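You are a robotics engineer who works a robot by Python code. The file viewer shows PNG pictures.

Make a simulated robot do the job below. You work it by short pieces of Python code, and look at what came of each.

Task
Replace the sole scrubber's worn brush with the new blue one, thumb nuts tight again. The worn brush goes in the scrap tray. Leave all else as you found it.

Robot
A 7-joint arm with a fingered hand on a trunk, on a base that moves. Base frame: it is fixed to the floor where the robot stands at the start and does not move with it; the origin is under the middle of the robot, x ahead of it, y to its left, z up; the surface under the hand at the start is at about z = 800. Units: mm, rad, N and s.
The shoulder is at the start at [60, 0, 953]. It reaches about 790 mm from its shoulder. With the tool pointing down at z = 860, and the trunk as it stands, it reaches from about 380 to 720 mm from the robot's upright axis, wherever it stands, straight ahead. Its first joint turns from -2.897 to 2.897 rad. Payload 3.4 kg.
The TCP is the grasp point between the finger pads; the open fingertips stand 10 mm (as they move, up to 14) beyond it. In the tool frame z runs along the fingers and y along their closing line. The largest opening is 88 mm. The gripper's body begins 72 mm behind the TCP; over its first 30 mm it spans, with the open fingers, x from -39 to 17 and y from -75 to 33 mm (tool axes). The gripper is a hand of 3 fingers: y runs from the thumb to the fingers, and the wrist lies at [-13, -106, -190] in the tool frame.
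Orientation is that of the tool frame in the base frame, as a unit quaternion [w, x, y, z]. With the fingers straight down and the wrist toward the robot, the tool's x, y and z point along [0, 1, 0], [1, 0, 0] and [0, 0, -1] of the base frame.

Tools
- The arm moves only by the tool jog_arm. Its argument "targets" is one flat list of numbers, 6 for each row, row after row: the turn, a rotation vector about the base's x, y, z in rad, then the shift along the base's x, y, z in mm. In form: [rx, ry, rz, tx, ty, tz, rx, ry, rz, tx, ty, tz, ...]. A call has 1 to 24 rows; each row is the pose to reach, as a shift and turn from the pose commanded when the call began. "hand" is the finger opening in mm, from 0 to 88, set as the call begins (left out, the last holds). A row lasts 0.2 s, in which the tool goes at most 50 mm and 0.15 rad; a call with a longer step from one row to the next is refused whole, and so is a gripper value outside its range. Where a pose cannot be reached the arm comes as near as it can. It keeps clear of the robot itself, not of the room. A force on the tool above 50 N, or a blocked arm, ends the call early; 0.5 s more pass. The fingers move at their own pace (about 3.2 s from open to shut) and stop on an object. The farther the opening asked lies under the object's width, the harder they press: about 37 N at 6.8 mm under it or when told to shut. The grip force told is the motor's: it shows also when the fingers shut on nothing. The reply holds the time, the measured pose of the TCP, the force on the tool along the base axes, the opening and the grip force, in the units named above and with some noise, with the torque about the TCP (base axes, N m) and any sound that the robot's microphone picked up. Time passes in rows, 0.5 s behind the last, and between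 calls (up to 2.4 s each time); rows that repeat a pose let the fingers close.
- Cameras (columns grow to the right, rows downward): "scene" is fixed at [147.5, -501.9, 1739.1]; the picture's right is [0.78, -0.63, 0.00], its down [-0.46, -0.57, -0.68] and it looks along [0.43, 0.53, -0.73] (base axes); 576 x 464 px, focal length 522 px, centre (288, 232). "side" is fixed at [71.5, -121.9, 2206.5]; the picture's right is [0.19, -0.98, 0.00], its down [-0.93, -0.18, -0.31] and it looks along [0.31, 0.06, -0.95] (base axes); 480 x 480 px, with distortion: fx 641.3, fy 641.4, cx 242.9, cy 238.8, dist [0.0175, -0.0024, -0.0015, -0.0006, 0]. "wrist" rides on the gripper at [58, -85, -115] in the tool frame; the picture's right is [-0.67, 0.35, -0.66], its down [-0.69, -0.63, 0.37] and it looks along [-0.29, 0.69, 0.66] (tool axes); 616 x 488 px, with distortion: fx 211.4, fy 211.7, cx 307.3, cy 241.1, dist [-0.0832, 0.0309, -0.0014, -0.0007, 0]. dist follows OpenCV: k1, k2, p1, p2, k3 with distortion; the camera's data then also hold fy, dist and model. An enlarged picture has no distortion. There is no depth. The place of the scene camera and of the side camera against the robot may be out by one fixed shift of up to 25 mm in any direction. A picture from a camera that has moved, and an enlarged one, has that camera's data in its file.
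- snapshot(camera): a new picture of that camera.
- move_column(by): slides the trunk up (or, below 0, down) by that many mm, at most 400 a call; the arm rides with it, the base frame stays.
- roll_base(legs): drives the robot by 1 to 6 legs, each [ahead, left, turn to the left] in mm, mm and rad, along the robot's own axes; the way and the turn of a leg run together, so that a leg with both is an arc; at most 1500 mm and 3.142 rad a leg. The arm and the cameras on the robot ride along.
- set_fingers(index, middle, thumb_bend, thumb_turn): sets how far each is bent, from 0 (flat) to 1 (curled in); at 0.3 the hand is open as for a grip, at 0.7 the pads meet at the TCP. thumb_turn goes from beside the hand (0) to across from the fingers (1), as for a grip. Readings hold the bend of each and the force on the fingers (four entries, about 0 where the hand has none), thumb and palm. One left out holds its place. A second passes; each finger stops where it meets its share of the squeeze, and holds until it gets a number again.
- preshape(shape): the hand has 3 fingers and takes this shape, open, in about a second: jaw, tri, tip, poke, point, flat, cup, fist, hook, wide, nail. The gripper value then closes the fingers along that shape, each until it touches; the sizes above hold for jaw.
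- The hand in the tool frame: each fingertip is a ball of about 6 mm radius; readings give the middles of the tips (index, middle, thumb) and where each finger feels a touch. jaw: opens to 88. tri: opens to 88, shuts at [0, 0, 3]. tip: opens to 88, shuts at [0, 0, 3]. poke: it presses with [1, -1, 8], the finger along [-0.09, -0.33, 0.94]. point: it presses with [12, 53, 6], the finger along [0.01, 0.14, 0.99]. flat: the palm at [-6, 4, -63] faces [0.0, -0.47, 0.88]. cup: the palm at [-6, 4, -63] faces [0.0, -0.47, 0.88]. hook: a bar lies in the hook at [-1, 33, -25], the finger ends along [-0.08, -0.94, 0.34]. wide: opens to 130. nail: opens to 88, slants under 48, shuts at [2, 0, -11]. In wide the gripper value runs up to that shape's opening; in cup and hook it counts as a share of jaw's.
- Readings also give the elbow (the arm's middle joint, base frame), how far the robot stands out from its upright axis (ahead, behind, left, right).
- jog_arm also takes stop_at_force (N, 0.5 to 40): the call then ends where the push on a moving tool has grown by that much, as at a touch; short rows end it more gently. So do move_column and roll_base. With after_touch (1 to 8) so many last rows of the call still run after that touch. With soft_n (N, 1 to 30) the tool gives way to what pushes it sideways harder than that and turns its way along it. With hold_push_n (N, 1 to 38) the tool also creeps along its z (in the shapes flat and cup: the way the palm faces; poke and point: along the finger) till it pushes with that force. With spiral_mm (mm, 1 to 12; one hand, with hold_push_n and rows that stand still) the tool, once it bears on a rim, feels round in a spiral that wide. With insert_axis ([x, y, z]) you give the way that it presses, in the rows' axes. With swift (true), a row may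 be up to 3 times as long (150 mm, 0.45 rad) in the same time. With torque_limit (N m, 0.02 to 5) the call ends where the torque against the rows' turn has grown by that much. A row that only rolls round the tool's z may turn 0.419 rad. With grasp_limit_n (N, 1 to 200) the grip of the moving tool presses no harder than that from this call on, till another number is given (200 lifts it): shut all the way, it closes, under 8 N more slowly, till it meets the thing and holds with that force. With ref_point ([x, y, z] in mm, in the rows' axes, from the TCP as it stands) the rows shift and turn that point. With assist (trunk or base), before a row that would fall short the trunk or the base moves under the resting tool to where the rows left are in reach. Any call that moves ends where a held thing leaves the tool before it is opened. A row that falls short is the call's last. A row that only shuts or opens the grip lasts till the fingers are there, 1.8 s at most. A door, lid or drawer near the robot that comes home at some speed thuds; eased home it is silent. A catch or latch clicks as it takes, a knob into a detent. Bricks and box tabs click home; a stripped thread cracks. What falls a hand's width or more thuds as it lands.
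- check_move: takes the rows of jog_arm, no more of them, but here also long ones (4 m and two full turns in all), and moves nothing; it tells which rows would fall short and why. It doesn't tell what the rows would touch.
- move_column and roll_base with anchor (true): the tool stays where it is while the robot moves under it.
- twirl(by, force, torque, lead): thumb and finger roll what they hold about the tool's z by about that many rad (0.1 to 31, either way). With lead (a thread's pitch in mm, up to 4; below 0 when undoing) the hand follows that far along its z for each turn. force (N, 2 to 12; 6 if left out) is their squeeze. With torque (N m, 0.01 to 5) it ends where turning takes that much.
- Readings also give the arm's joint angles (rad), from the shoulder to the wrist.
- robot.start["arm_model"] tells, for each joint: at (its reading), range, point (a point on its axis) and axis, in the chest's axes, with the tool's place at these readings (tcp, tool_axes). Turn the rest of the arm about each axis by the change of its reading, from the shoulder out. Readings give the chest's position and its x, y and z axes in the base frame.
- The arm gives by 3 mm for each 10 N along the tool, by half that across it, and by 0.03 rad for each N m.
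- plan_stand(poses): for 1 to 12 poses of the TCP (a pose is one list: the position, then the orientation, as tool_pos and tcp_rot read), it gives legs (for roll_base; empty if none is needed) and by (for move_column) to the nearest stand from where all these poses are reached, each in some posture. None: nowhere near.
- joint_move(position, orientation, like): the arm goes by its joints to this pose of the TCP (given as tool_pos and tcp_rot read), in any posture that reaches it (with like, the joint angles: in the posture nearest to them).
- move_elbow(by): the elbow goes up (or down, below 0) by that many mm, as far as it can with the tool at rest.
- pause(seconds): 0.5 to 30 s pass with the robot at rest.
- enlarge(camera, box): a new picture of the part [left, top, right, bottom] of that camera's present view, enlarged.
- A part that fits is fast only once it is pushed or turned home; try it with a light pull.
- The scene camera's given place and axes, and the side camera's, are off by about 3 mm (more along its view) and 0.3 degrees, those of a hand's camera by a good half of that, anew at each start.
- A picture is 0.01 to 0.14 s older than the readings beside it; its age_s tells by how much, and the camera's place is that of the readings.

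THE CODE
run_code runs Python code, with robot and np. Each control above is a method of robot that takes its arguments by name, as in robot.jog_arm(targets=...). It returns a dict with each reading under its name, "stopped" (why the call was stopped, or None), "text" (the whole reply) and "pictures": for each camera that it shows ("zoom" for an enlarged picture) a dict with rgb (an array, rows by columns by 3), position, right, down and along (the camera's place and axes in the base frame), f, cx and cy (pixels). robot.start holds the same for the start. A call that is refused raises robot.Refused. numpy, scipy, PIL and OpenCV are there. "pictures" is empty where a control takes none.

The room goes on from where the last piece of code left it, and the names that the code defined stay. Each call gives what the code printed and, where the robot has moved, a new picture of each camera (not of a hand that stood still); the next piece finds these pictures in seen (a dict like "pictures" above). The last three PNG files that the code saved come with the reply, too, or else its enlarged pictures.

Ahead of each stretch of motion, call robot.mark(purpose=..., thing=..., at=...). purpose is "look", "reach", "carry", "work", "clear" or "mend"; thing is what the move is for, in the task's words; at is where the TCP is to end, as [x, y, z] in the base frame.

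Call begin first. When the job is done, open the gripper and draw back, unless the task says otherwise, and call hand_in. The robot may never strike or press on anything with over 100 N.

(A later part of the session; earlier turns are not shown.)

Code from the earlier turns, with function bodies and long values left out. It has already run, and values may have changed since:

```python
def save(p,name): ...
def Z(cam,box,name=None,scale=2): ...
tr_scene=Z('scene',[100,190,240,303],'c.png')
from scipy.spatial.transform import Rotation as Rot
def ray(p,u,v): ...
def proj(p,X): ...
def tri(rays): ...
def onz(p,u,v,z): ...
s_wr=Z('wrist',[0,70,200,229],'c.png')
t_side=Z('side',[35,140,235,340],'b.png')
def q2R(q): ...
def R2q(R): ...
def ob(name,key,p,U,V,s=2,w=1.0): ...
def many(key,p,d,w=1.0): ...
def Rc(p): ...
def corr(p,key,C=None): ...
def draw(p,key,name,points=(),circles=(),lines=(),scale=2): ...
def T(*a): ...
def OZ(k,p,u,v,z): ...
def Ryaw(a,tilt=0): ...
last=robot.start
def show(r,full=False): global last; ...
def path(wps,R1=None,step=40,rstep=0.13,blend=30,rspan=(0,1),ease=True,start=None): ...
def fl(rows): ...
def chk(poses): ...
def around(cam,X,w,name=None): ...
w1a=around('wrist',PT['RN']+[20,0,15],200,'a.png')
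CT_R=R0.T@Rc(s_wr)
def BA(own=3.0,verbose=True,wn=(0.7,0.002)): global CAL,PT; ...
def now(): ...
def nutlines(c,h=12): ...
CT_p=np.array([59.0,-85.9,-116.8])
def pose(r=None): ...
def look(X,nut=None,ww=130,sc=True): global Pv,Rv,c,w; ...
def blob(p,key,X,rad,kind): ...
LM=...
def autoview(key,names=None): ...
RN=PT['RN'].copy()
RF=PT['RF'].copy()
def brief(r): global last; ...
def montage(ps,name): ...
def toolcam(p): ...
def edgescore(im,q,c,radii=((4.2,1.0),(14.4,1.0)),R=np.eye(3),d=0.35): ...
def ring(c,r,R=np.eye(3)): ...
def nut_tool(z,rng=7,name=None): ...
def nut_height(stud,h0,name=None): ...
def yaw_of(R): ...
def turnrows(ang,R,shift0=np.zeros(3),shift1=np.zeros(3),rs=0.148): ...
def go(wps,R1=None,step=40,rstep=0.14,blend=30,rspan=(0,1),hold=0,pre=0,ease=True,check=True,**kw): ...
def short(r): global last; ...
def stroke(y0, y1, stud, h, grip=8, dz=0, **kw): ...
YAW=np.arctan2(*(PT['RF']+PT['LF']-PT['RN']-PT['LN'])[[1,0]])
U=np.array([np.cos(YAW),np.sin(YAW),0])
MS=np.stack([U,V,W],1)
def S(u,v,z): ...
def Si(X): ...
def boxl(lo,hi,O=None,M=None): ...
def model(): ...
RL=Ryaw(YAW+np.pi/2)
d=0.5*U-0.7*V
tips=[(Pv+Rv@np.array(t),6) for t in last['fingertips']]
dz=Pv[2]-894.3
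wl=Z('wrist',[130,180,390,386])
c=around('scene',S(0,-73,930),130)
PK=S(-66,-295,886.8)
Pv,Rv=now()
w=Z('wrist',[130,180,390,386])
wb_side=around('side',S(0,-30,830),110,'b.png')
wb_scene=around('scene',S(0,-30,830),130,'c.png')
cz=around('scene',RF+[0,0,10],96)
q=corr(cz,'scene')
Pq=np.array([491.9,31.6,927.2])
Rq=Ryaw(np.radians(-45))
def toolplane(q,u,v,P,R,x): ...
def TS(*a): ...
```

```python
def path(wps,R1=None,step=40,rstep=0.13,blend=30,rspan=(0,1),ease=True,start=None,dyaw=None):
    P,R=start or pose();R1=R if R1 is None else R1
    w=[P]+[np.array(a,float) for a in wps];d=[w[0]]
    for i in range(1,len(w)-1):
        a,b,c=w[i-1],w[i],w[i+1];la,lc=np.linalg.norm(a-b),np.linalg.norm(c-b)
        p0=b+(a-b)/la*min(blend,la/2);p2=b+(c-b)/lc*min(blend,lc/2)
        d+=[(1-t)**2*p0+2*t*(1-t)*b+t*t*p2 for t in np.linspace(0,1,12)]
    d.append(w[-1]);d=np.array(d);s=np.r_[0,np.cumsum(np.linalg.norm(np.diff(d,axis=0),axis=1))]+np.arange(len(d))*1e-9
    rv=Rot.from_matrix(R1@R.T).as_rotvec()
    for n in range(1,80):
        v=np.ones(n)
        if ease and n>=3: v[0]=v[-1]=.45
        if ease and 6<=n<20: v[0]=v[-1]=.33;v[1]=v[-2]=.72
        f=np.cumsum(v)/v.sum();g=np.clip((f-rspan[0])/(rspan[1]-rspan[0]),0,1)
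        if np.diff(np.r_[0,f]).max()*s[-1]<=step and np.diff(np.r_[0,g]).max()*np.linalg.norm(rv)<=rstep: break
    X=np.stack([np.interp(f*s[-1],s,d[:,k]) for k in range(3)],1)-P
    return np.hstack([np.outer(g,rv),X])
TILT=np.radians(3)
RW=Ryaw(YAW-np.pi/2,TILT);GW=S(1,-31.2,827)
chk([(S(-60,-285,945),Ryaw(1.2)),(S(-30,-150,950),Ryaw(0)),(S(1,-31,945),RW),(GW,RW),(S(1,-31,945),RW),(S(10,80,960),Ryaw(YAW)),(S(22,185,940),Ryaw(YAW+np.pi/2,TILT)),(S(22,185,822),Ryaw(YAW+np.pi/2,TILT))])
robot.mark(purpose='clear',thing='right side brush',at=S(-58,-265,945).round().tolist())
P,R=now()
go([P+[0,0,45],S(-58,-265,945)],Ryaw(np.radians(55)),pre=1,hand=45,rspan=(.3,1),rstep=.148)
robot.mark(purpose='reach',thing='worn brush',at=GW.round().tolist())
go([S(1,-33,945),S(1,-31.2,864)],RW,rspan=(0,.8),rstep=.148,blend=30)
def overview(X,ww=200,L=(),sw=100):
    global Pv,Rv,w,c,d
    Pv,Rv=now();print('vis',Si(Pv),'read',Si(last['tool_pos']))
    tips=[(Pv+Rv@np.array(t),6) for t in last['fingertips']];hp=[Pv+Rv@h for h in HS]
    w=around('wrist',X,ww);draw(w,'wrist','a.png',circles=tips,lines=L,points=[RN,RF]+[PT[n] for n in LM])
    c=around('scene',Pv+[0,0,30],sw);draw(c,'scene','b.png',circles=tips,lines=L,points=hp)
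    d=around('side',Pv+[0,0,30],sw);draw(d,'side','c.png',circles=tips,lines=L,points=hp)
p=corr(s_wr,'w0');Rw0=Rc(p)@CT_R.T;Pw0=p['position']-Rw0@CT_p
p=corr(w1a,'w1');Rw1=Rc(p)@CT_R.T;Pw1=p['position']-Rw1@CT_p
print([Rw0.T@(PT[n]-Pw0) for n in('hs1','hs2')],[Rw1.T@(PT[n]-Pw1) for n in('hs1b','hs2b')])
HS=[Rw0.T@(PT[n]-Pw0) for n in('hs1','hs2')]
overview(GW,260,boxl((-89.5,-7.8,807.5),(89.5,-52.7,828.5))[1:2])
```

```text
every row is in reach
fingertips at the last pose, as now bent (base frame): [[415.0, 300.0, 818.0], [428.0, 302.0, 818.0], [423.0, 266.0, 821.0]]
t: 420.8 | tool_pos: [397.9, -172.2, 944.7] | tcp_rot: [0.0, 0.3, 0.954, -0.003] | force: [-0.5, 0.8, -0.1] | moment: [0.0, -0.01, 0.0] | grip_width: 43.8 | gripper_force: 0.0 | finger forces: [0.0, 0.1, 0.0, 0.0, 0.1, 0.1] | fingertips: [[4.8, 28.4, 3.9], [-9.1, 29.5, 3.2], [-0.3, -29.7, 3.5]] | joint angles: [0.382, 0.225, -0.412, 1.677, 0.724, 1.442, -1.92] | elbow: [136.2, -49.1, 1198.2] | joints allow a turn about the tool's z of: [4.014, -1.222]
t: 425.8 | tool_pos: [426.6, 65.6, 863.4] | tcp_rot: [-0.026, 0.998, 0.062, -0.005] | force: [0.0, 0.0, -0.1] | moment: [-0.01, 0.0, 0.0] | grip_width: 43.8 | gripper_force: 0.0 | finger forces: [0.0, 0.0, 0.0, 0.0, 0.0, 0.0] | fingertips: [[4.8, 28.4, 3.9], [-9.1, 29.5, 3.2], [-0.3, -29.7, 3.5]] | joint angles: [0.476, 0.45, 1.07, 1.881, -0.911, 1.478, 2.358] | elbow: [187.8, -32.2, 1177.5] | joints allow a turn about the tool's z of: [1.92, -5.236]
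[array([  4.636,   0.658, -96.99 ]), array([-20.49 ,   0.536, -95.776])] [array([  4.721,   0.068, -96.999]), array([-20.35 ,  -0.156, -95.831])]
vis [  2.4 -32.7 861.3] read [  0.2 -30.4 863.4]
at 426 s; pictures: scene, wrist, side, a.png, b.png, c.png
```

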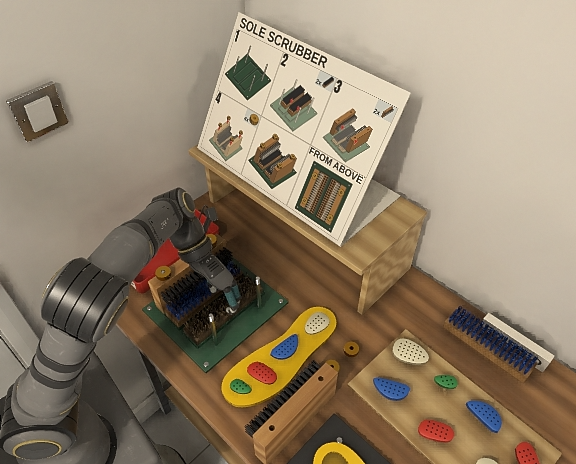

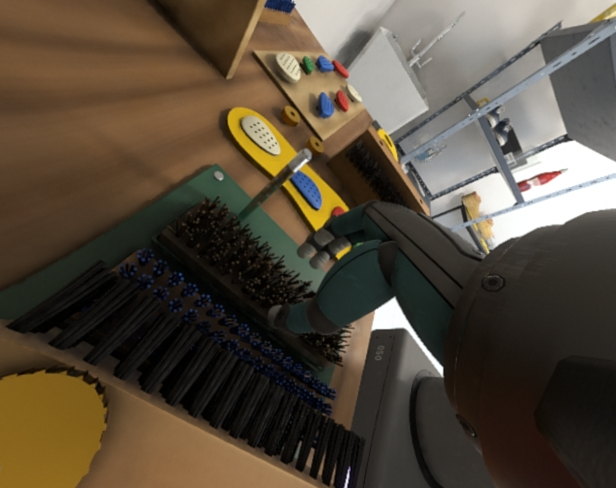

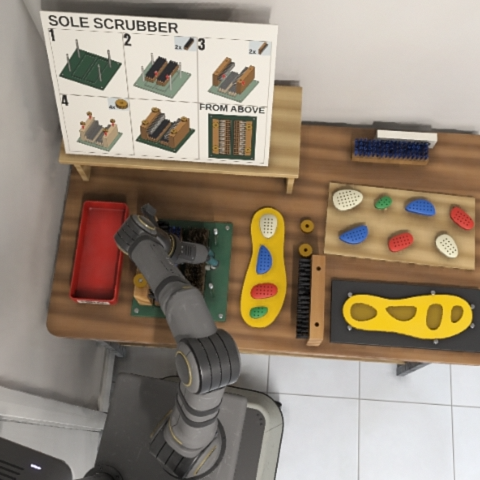

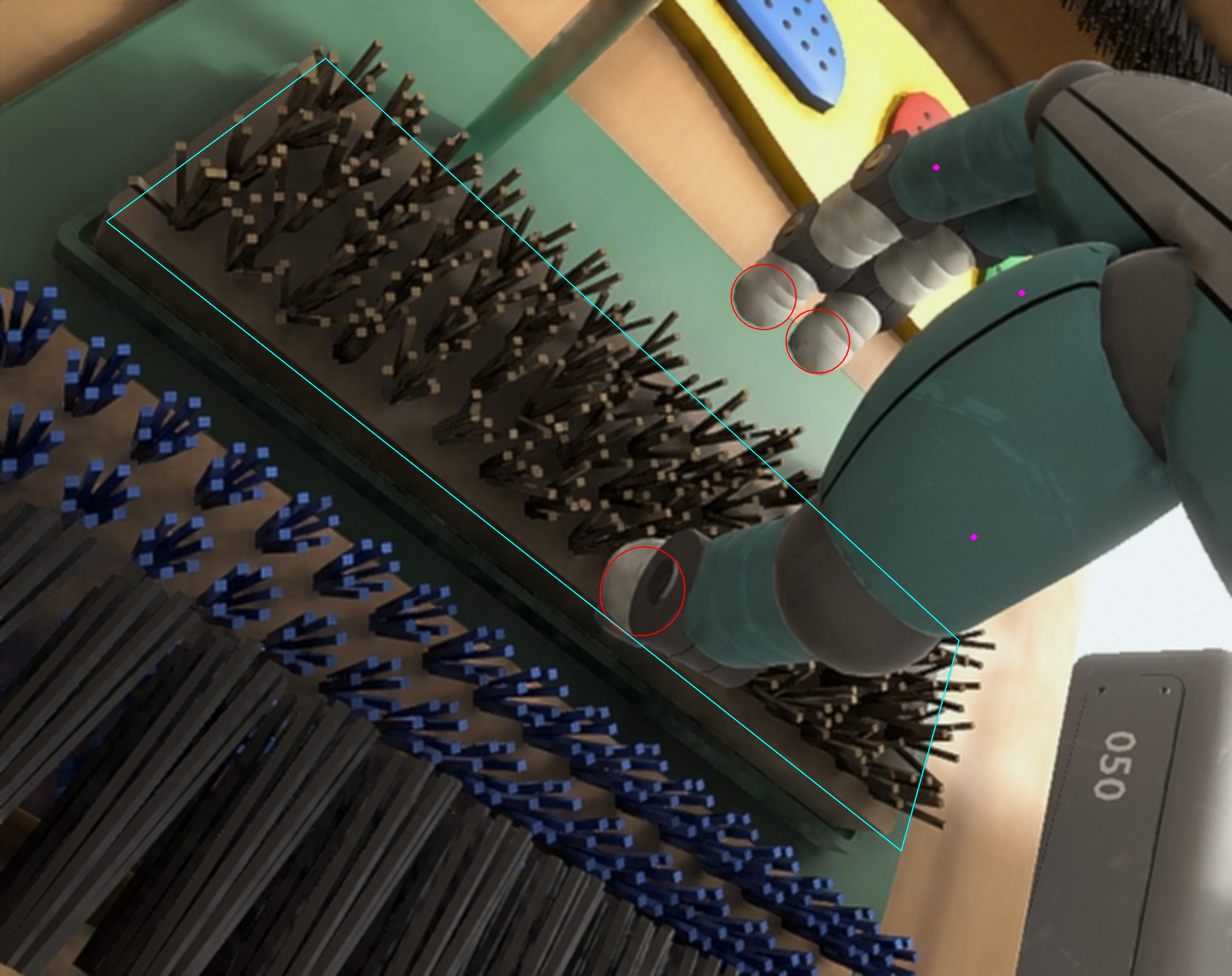

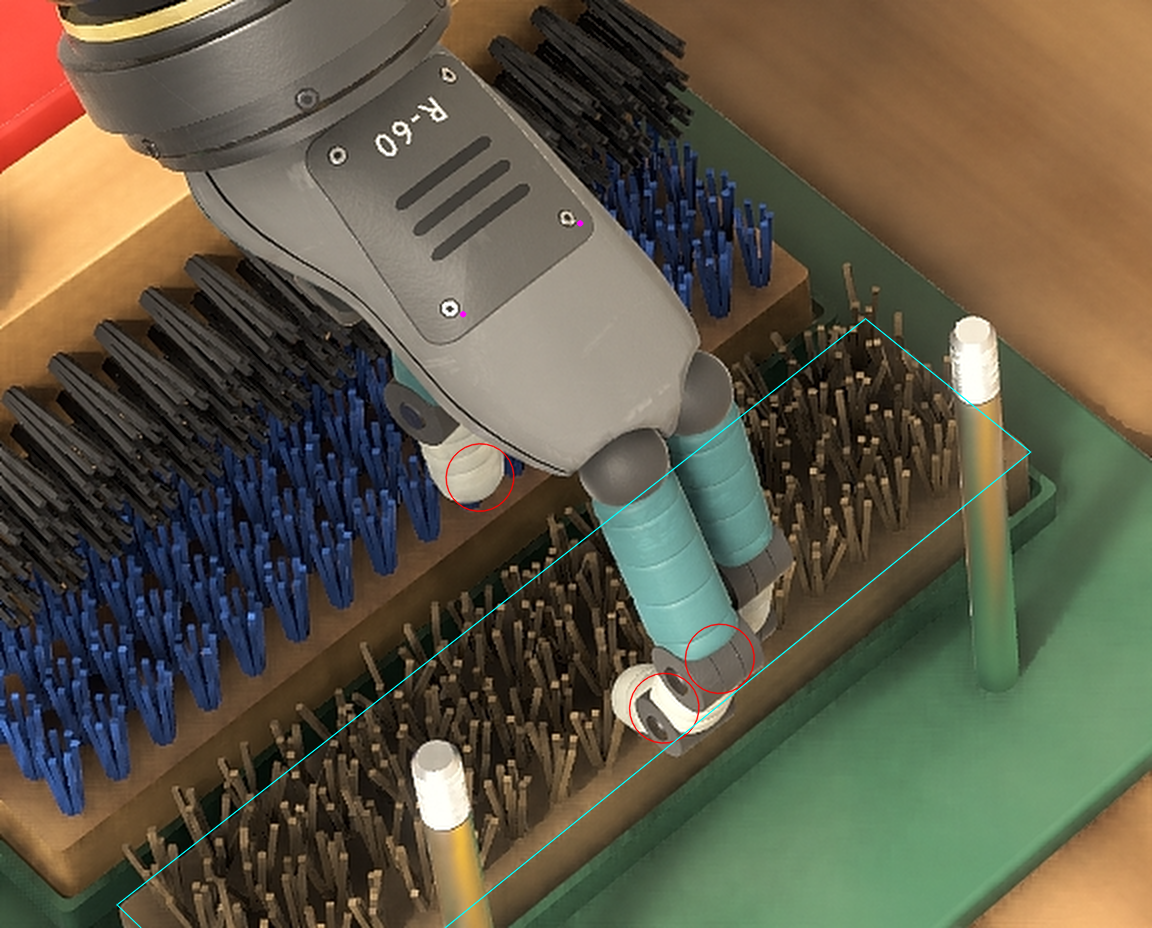

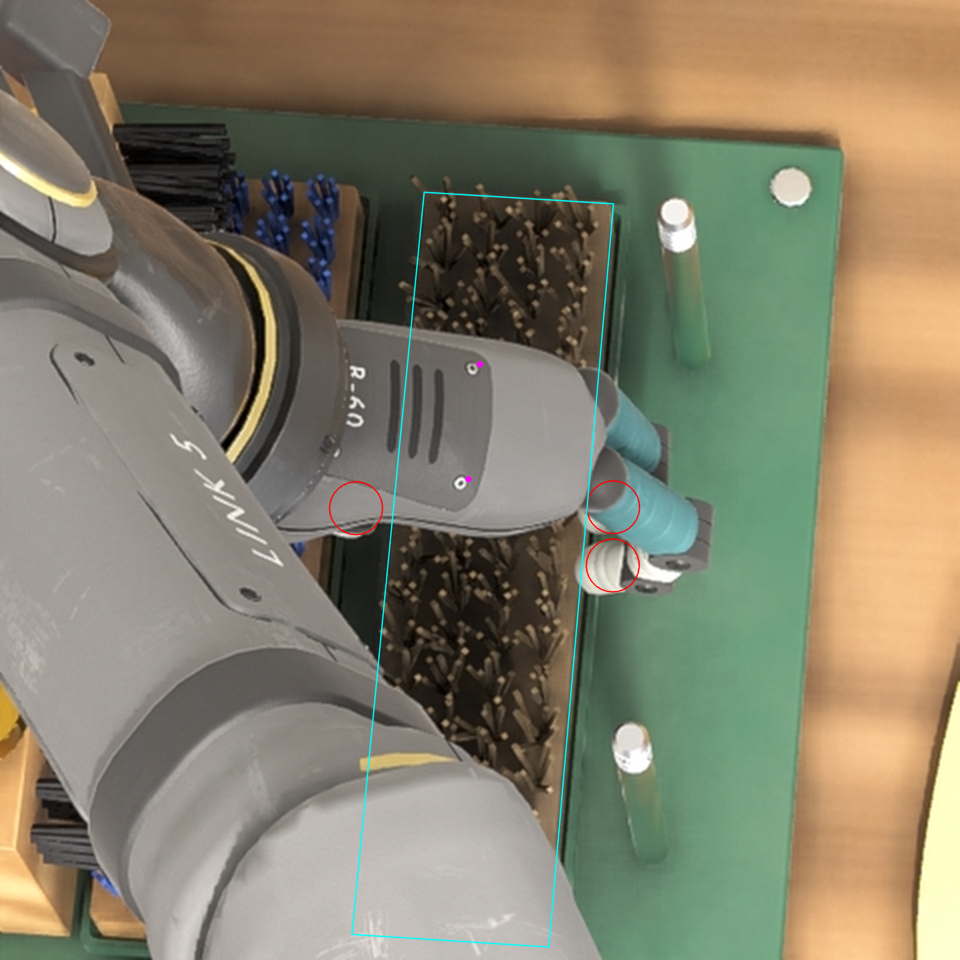

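```python
HS=[np.array([4.7,0.35,-97.0]),np.array([-20.4,0.2,-95.8])]
def screwpose(sc,sd):
    Ps=[]
    for h,a,b in zip(HS,sc,sd):
        X,e=T(('scene',c,*a),('side',d,*b));Ps.append(X-Rv@h);print(Si(Ps[-1]),e)
    return np.mean(Ps,0)
Pt=screwpose([(567,217.5),(450,308.5)],[(472.5,368),(460.5,483)])
GW=S(1,-31.0,827.0);dl=GW-Pt;print(MS.T@dl)
rows=[np.r_[0,0,0,dl[:2],dl[2]*f] for f in (.15,.35,.55,.72,.85,.94,1)]
r=show(robot.jog_arm(targets=fl(rows),stop_at_force=4))
overview(GW,260,boxl((-89.5,-7.8,807.5),(89.5,-52.7,828.5))[1:2])
```

```text
[  0.9 -31.7 863. ] [0. 0.]
[  1.  -31.5 862.8] [0. 0.]
[  0.041   0.597 -35.902]
t: 427.9 | tool_pos: [428.3, 66.4, 828.1] | tcp_rot: [-0.026, 0.998, 0.061, -0.005] | force: [1.2, -1.6, 0.0] | moment: [0.07, 0.04, 0.01] | grip_width: 43.9 | gripper_force: 0.1 | finger forces: [0.0, 0.1, 0.1, 0.0, 2.1, 0.1] | fingertips: [[4.8, 28.4, 3.9], [-9.1, 29.5, 3.2], [0.1, -27.8, 2.5]] | touch: [-, -, [-0.9, -42.0, -16.0]] | joint angles: [0.435, 0.538, 1.028, 1.918, -0.983, 1.435, 2.445] | elbow: [206.9, -36.8, 1164.9] | joints allow a turn about the tool's z of: [1.92, -5.236]
vis [  3.  -29.4 827.4] read [  2.  -29.8 828.1]
at 428 s; pictures: scene, wrist, side, a.png, b.png, c.png
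```

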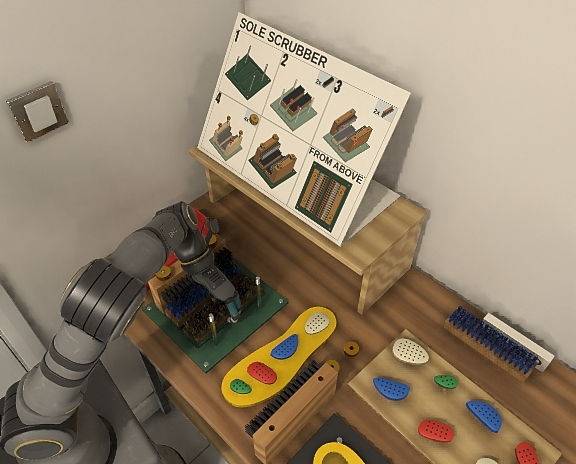

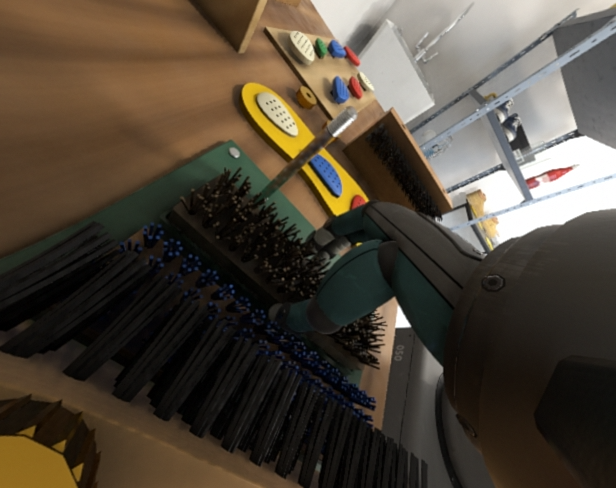

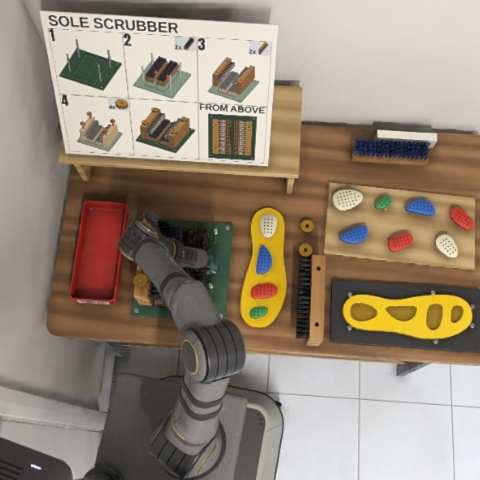

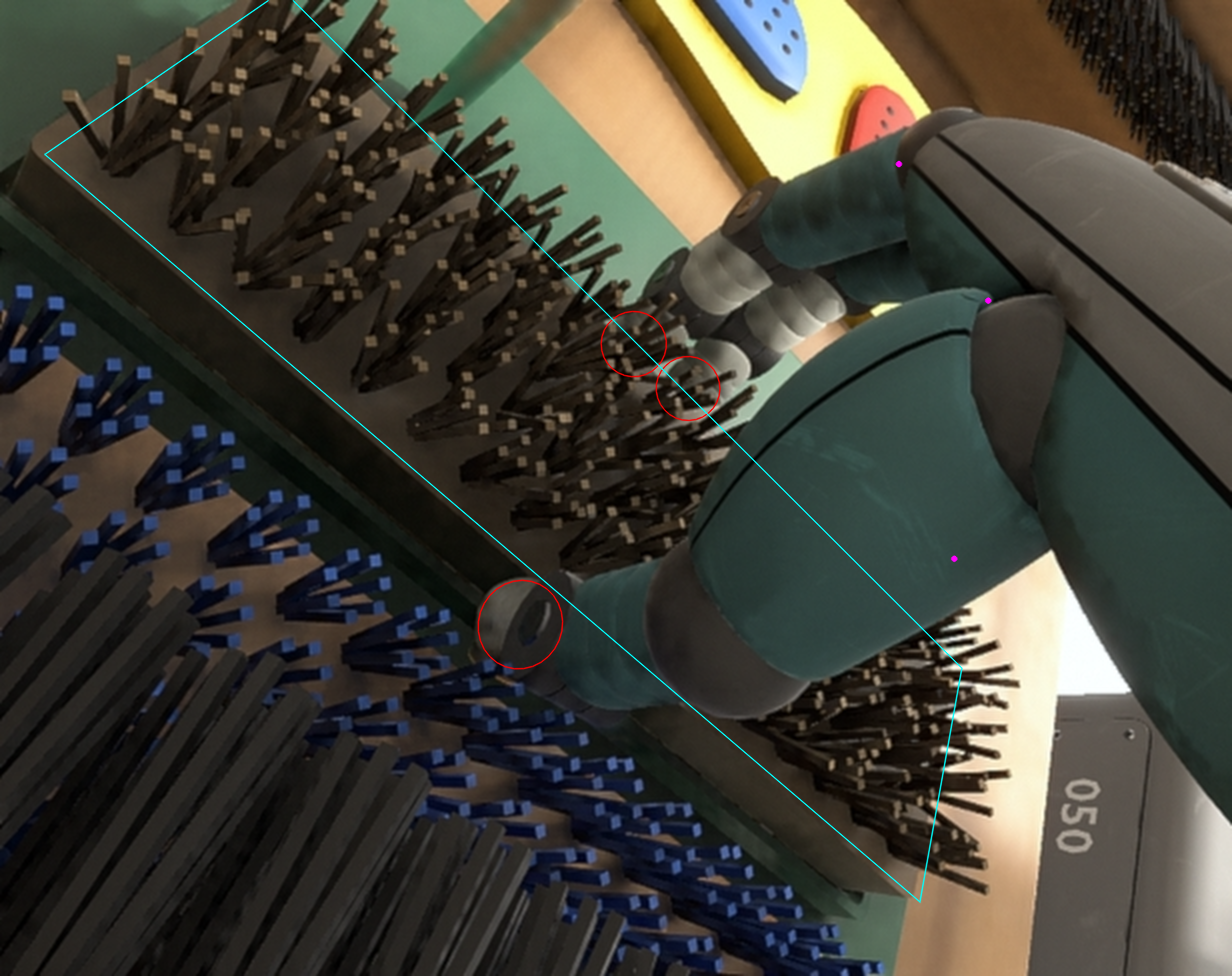

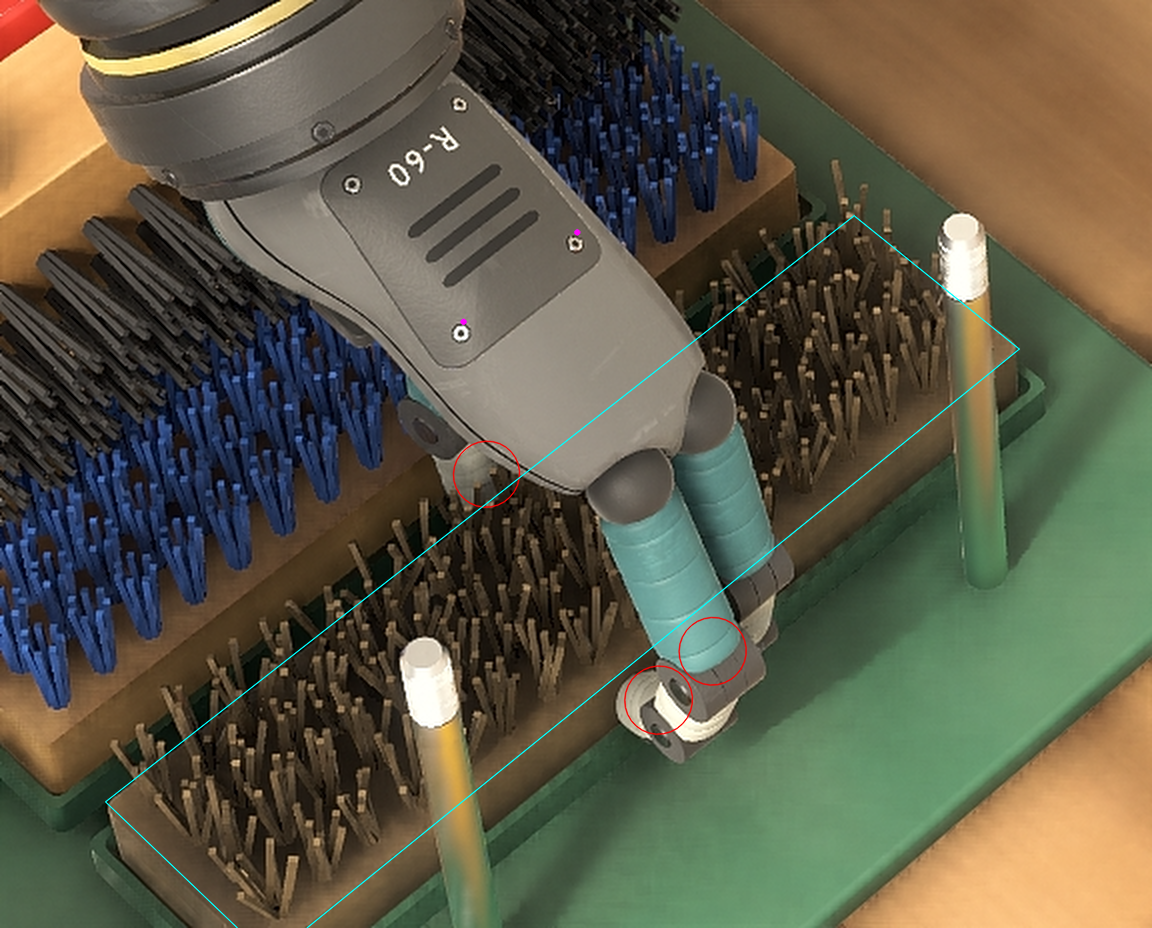

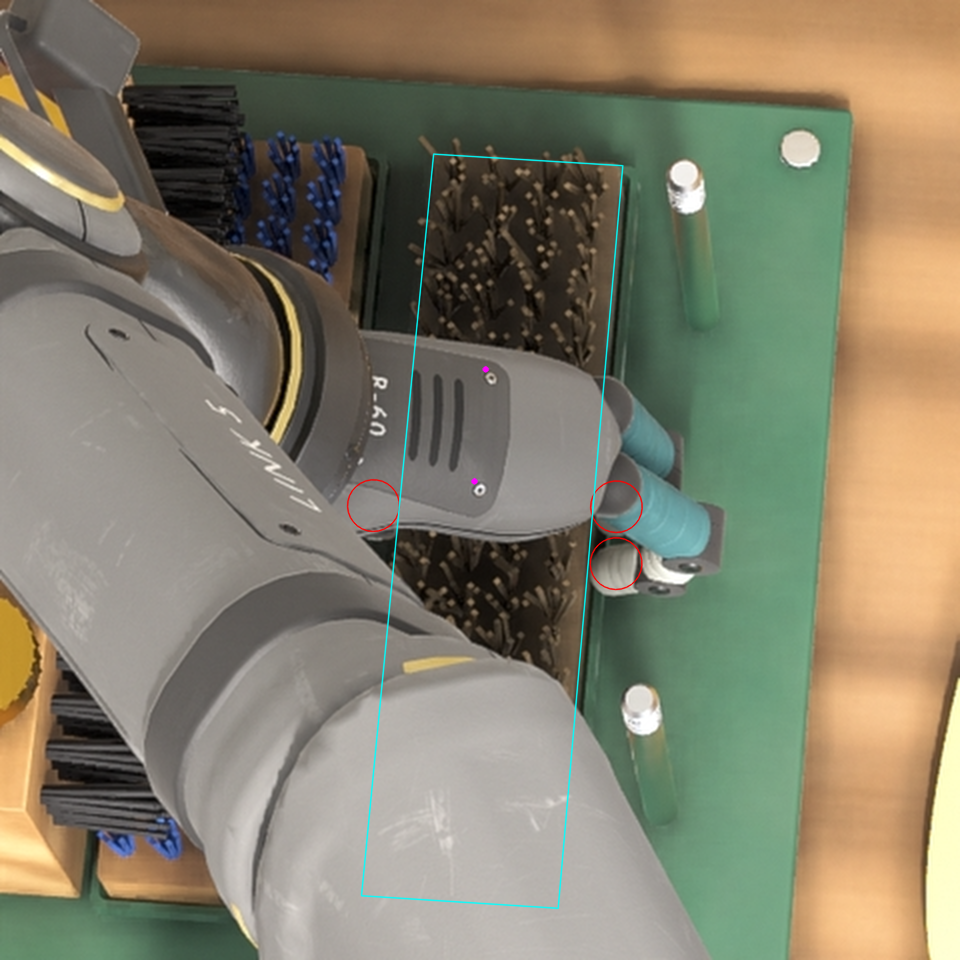

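```python
Pt=screwpose([(575,243.5),(461,333)],[(490.5,378),(479,489.5)])
show(robot.jog_arm(targets=[0]*12,hand=0,grasp_limit_n=16))
BB=[150,160,400,358]
worn_seated=Z('wrist',BB,'a.png')
assert last['grip_width']>30
robot.mark(purpose='carry',thing='worn brush',at=S(22,185,822).round().tolist())
r=show(robot.jog_arm(targets=fl([[0,0,0,0,0,z] for z in (3,8,14,22)]),stop_at_force=8))
if not r['stopped']:
    r=show(robot.jog_arm(targets=fl([[0,0,0,0,0,z] for z in (12,38,68,92,102)])))
overview(now()[0],260)
Z('wrist',BB,'a.png')
```

```text
[  1.3 -30.6 827. ] [0.1 0.1]
[  1.4 -30.5 826.9] [0. 0.]
t: 428.9 | tool_pos: [426.8, 67.2, 826.6] | tcp_rot: [-0.025, 0.998, 0.061, -0.004] | force: [0.3, -0.1, -0.7] | mean force: [0.22, -0.42, 0.35] | moment: [0.03, 0.01, 0.02] | grip_width: 38.0 | gripper_force: 15.4 | finger forces: [10.0, 4.6, 0.0, 0.0, 14.6, 0.0] | fingertips: [[5.5, 25.5, 3.8], [-8.4, 25.6, 4.1], [0.1, -25.5, 1.7]] | touch: [[5.4, 23.4, 3.8], [-9.5, 23.1, 2.9], [-0.3, -22.0, 2.7]] | joint angles: [0.431, 0.539, 1.028, 1.918, -0.984, 1.436, 2.447] | elbow: [206.9, -36.8, 1164.9] | joints allow a turn about the tool's z of: [1.92, -5.236]
t: 430.4 | tool_pos: [426.7, 67.1, 849.2] | tcp_rot: [-0.025, 0.998, 0.061, -0.004] | force: [0.0, -0.2, -2.6] | moment: [-0.01, 0.03, -0.01] | grip_width: 37.8 | gripper_force: 16.0 | finger forces: [10.3, 5.0, 0.0, 0.0, 15.3, 0.1] | fingertips: [[5.6, 25.0, 3.4], [-8.4, 25.6, 4.1], [-0.1, -25.3, 2.2]] | touch: [[5.2, 21.8, 3.9], [-8.7, 21.8, 3.1], [0.2, -22.2, 2.3]] | joint angles: [0.459, 0.48, 1.056, 1.902, -0.934, 1.461, 2.395] | elbow: [193.2, -31.1, 1174.7] | joints allow a turn about the tool's z of: [1.92, -0.698]
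t: 432.0 | tool_pos: [426.1, 66.2, 952.5] | tcp_rot: [-0.025, 0.998, 0.061, -0.004] | force: [0.0, 0.1, -1.6] | moment: [-0.01, -0.02, 0.03] | grip_width: 37.8 | gripper_force: 16.0 | finger forces: [10.3, 4.9, 0.0, 0.0, 15.2, 0.0] | fingertips: [[5.6, 25.0, 3.4], [-10.6, 26.4, 2.9], [-0.1, -25.3, 2.2]] | touch: [[4.6, 22.4, 3.8], [-10.1, 21.5, 3.0], [0.4, -22.1, 2.0]] | joint angles: [0.579, 0.309, 1.185, 1.721, -0.794, 1.642, 2.159] | elbow: [154.8, -20.4, 1196.9] | joints allow a turn about the tool's z of: [0.873, -4.363]
vis [ -0.3 -29.3 951.6] read [ -0.2 -29.7 952.5]
at 432 s; pictures: scene, wrist, side, b.png, c.png, a.png
```

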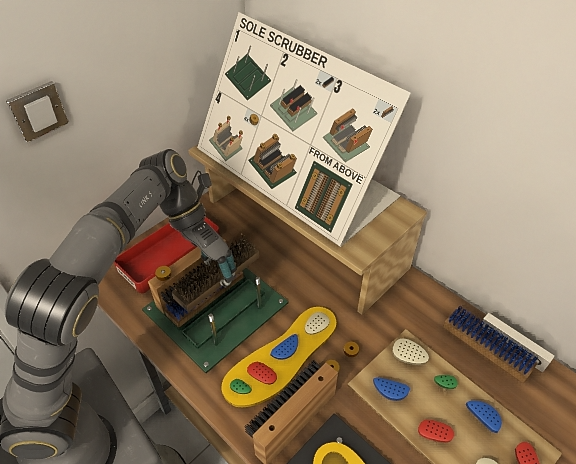

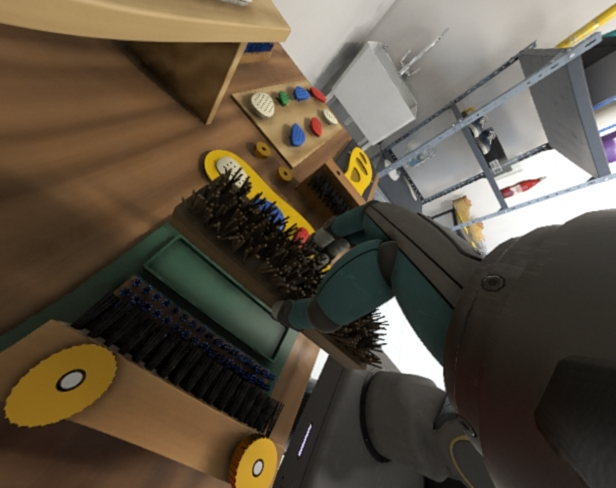

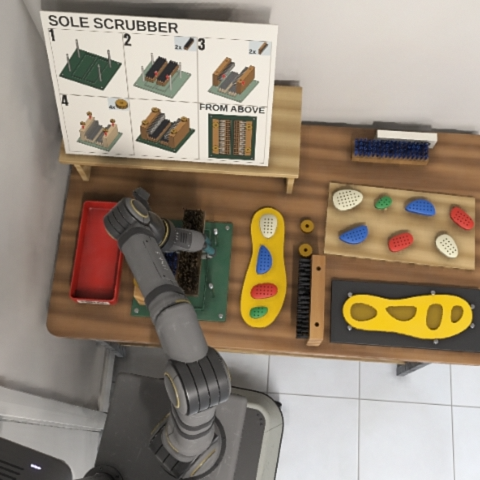

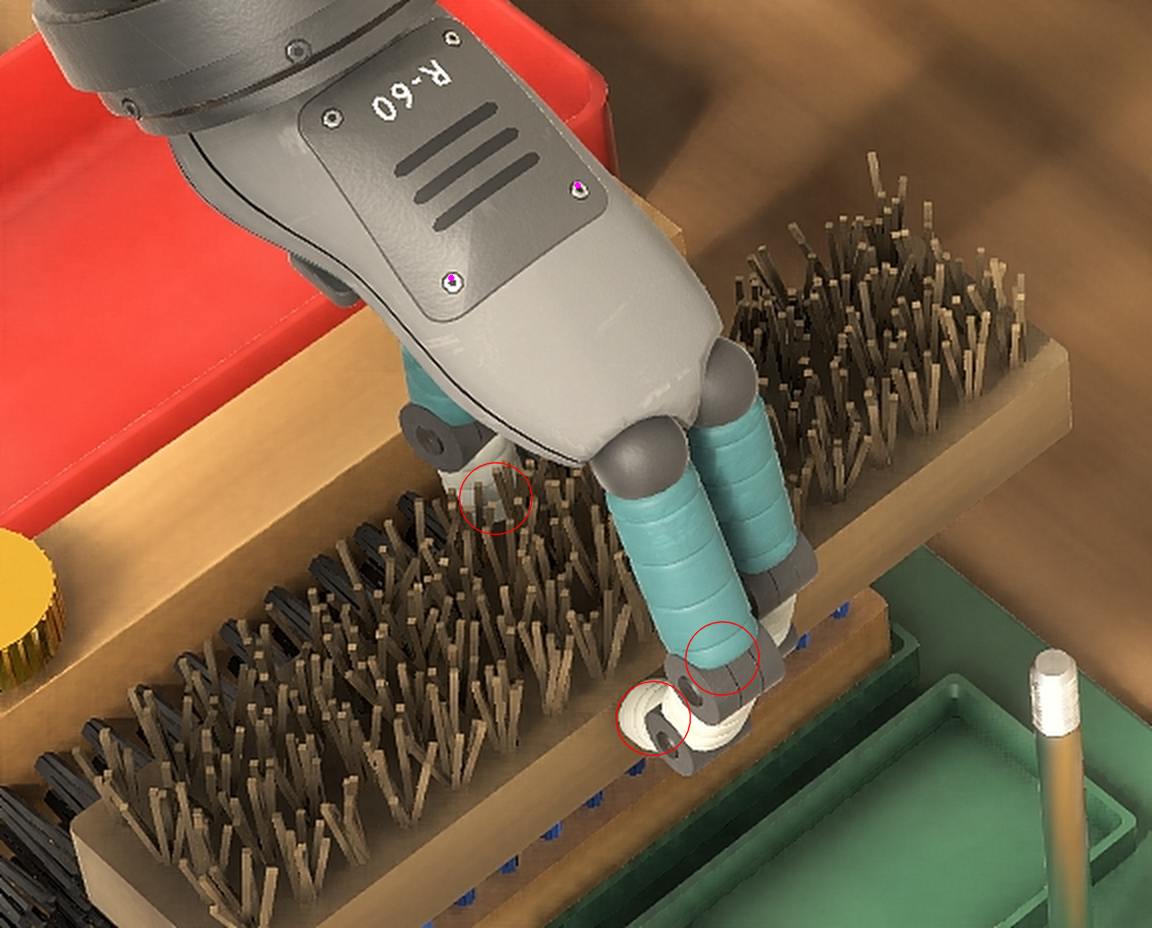

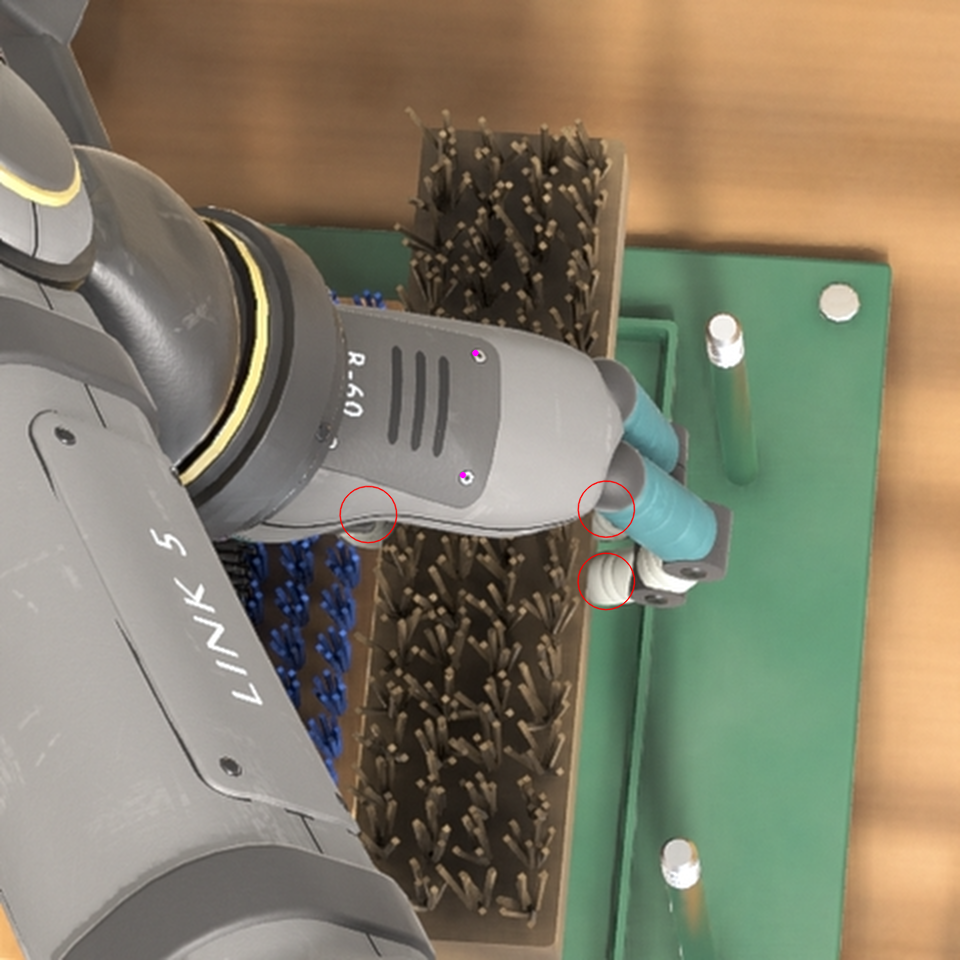

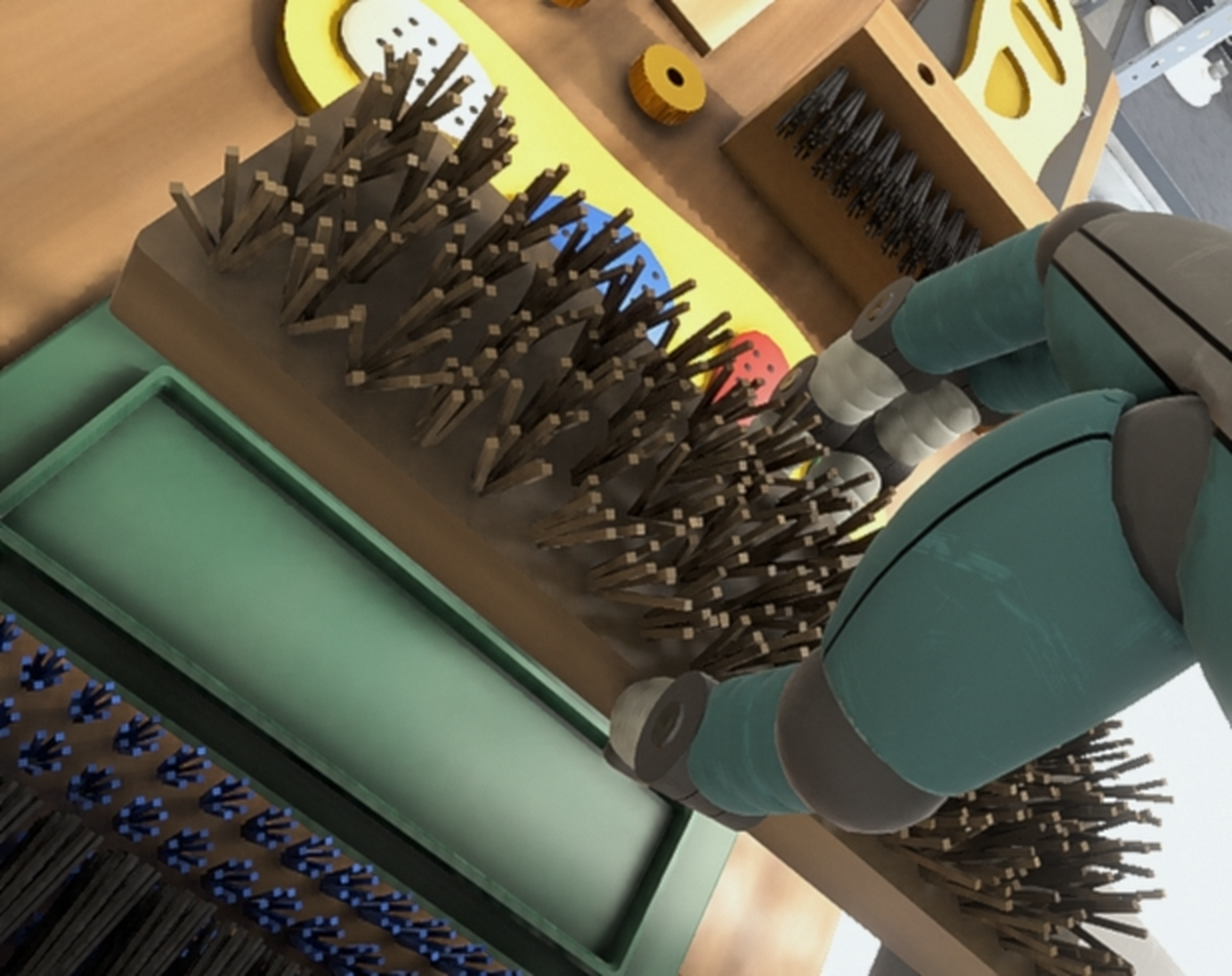

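```python
GT=S(23,180.6,822);RT=Ryaw(YAW+np.pi/2,TILT)
P,R=now()
rows=path([S(23,180.6,953),S(23,180.6,925)],Ryaw(YAW+np.pi/2-0.03,TILT),rstep=.149,rspan=(0,.96),blend=15)
print(len(rows),rows[-1]);assert rows[-1][2]>3
t=robot.check_move(targets=fl(rows))['text'];print(t);assert t.startswith('every')
show(robot.jog_arm(targets=fl(rows)))
go([S(23,180.6,868)],RT,step=25)
overview(GT,300,boxl((-91.6,134.7,802),(135.7,235.9,841))[1:2],sw=130)
```

```text
23 [  0.003   0.006   3.114  -3.395 211.127 -26.613]
every row is in reach
fingertips at the last pose, as now bent (base frame): [[416.0, 302.0, 921.0], [431.0, 305.0, 921.0], [426.0, 253.0, 924.0]]
t: 437.1 | tool_pos: [424.1, 277.8, 925.7] | tcp_rot: [0.0, -0.046, 0.999, -0.029] | force: [-0.4, -1.1, -1.1] | moment: [-0.02, -0.01, -0.01] | grip_width: 37.8 | gripper_force: 15.5 | finger forces: [10.2, 4.8, 0.0, 0.1, 15.2, 0.0] | fingertips: [[5.6, 25.0, 3.4], [-10.6, 26.4, 2.9], [-0.1, -25.3, 2.2]] | touch: [[4.9, 22.2, 4.3], [-9.8, 22.0, 2.8], [0.2, -21.7, 1.6]] | joint angles: [0.208, 0.478, 0.859, 1.534, 0.201, 1.019, -1.204] | elbow: [202.0, -3.1, 1173.4] | joints allow a turn about the tool's z of: [3.142, -1.047]
t: 438.6 | tool_pos: [422.2, 278.4, 869.0] | tcp_rot: [0.004, -0.065, 0.997, -0.029] | force: [0.0, -0.7, -1.2] | moment: [0.03, -0.04, -0.02] | grip_width: 37.3 | gripper_force: 16.0 | finger forces: [10.9, 5.3, 0.1, 0.1, 16.2, 0.0] | fingertips: [[5.1, 27.0, 3.1], [-10.6, 26.4, 2.9], [1.2, -24.3, 1.8]] | touch: [[4.9, 22.9, 3.9], [-8.9, 22.0, 3.6], [0.4, -21.2, 2.1]] | joint angles: [0.199, 0.559, 0.84, 1.625, 0.173, 0.892, -1.285] | elbow: [221.6, -6.8, 1159.0] | joints allow a turn about the tool's z of: [0.873, -1.396]
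vis [ 23.  180.4 867.9] read [ 22.7 181.3 869. ]
at 439 s; pictures: scene, wrist, side, a.png, b.png, c.png
```

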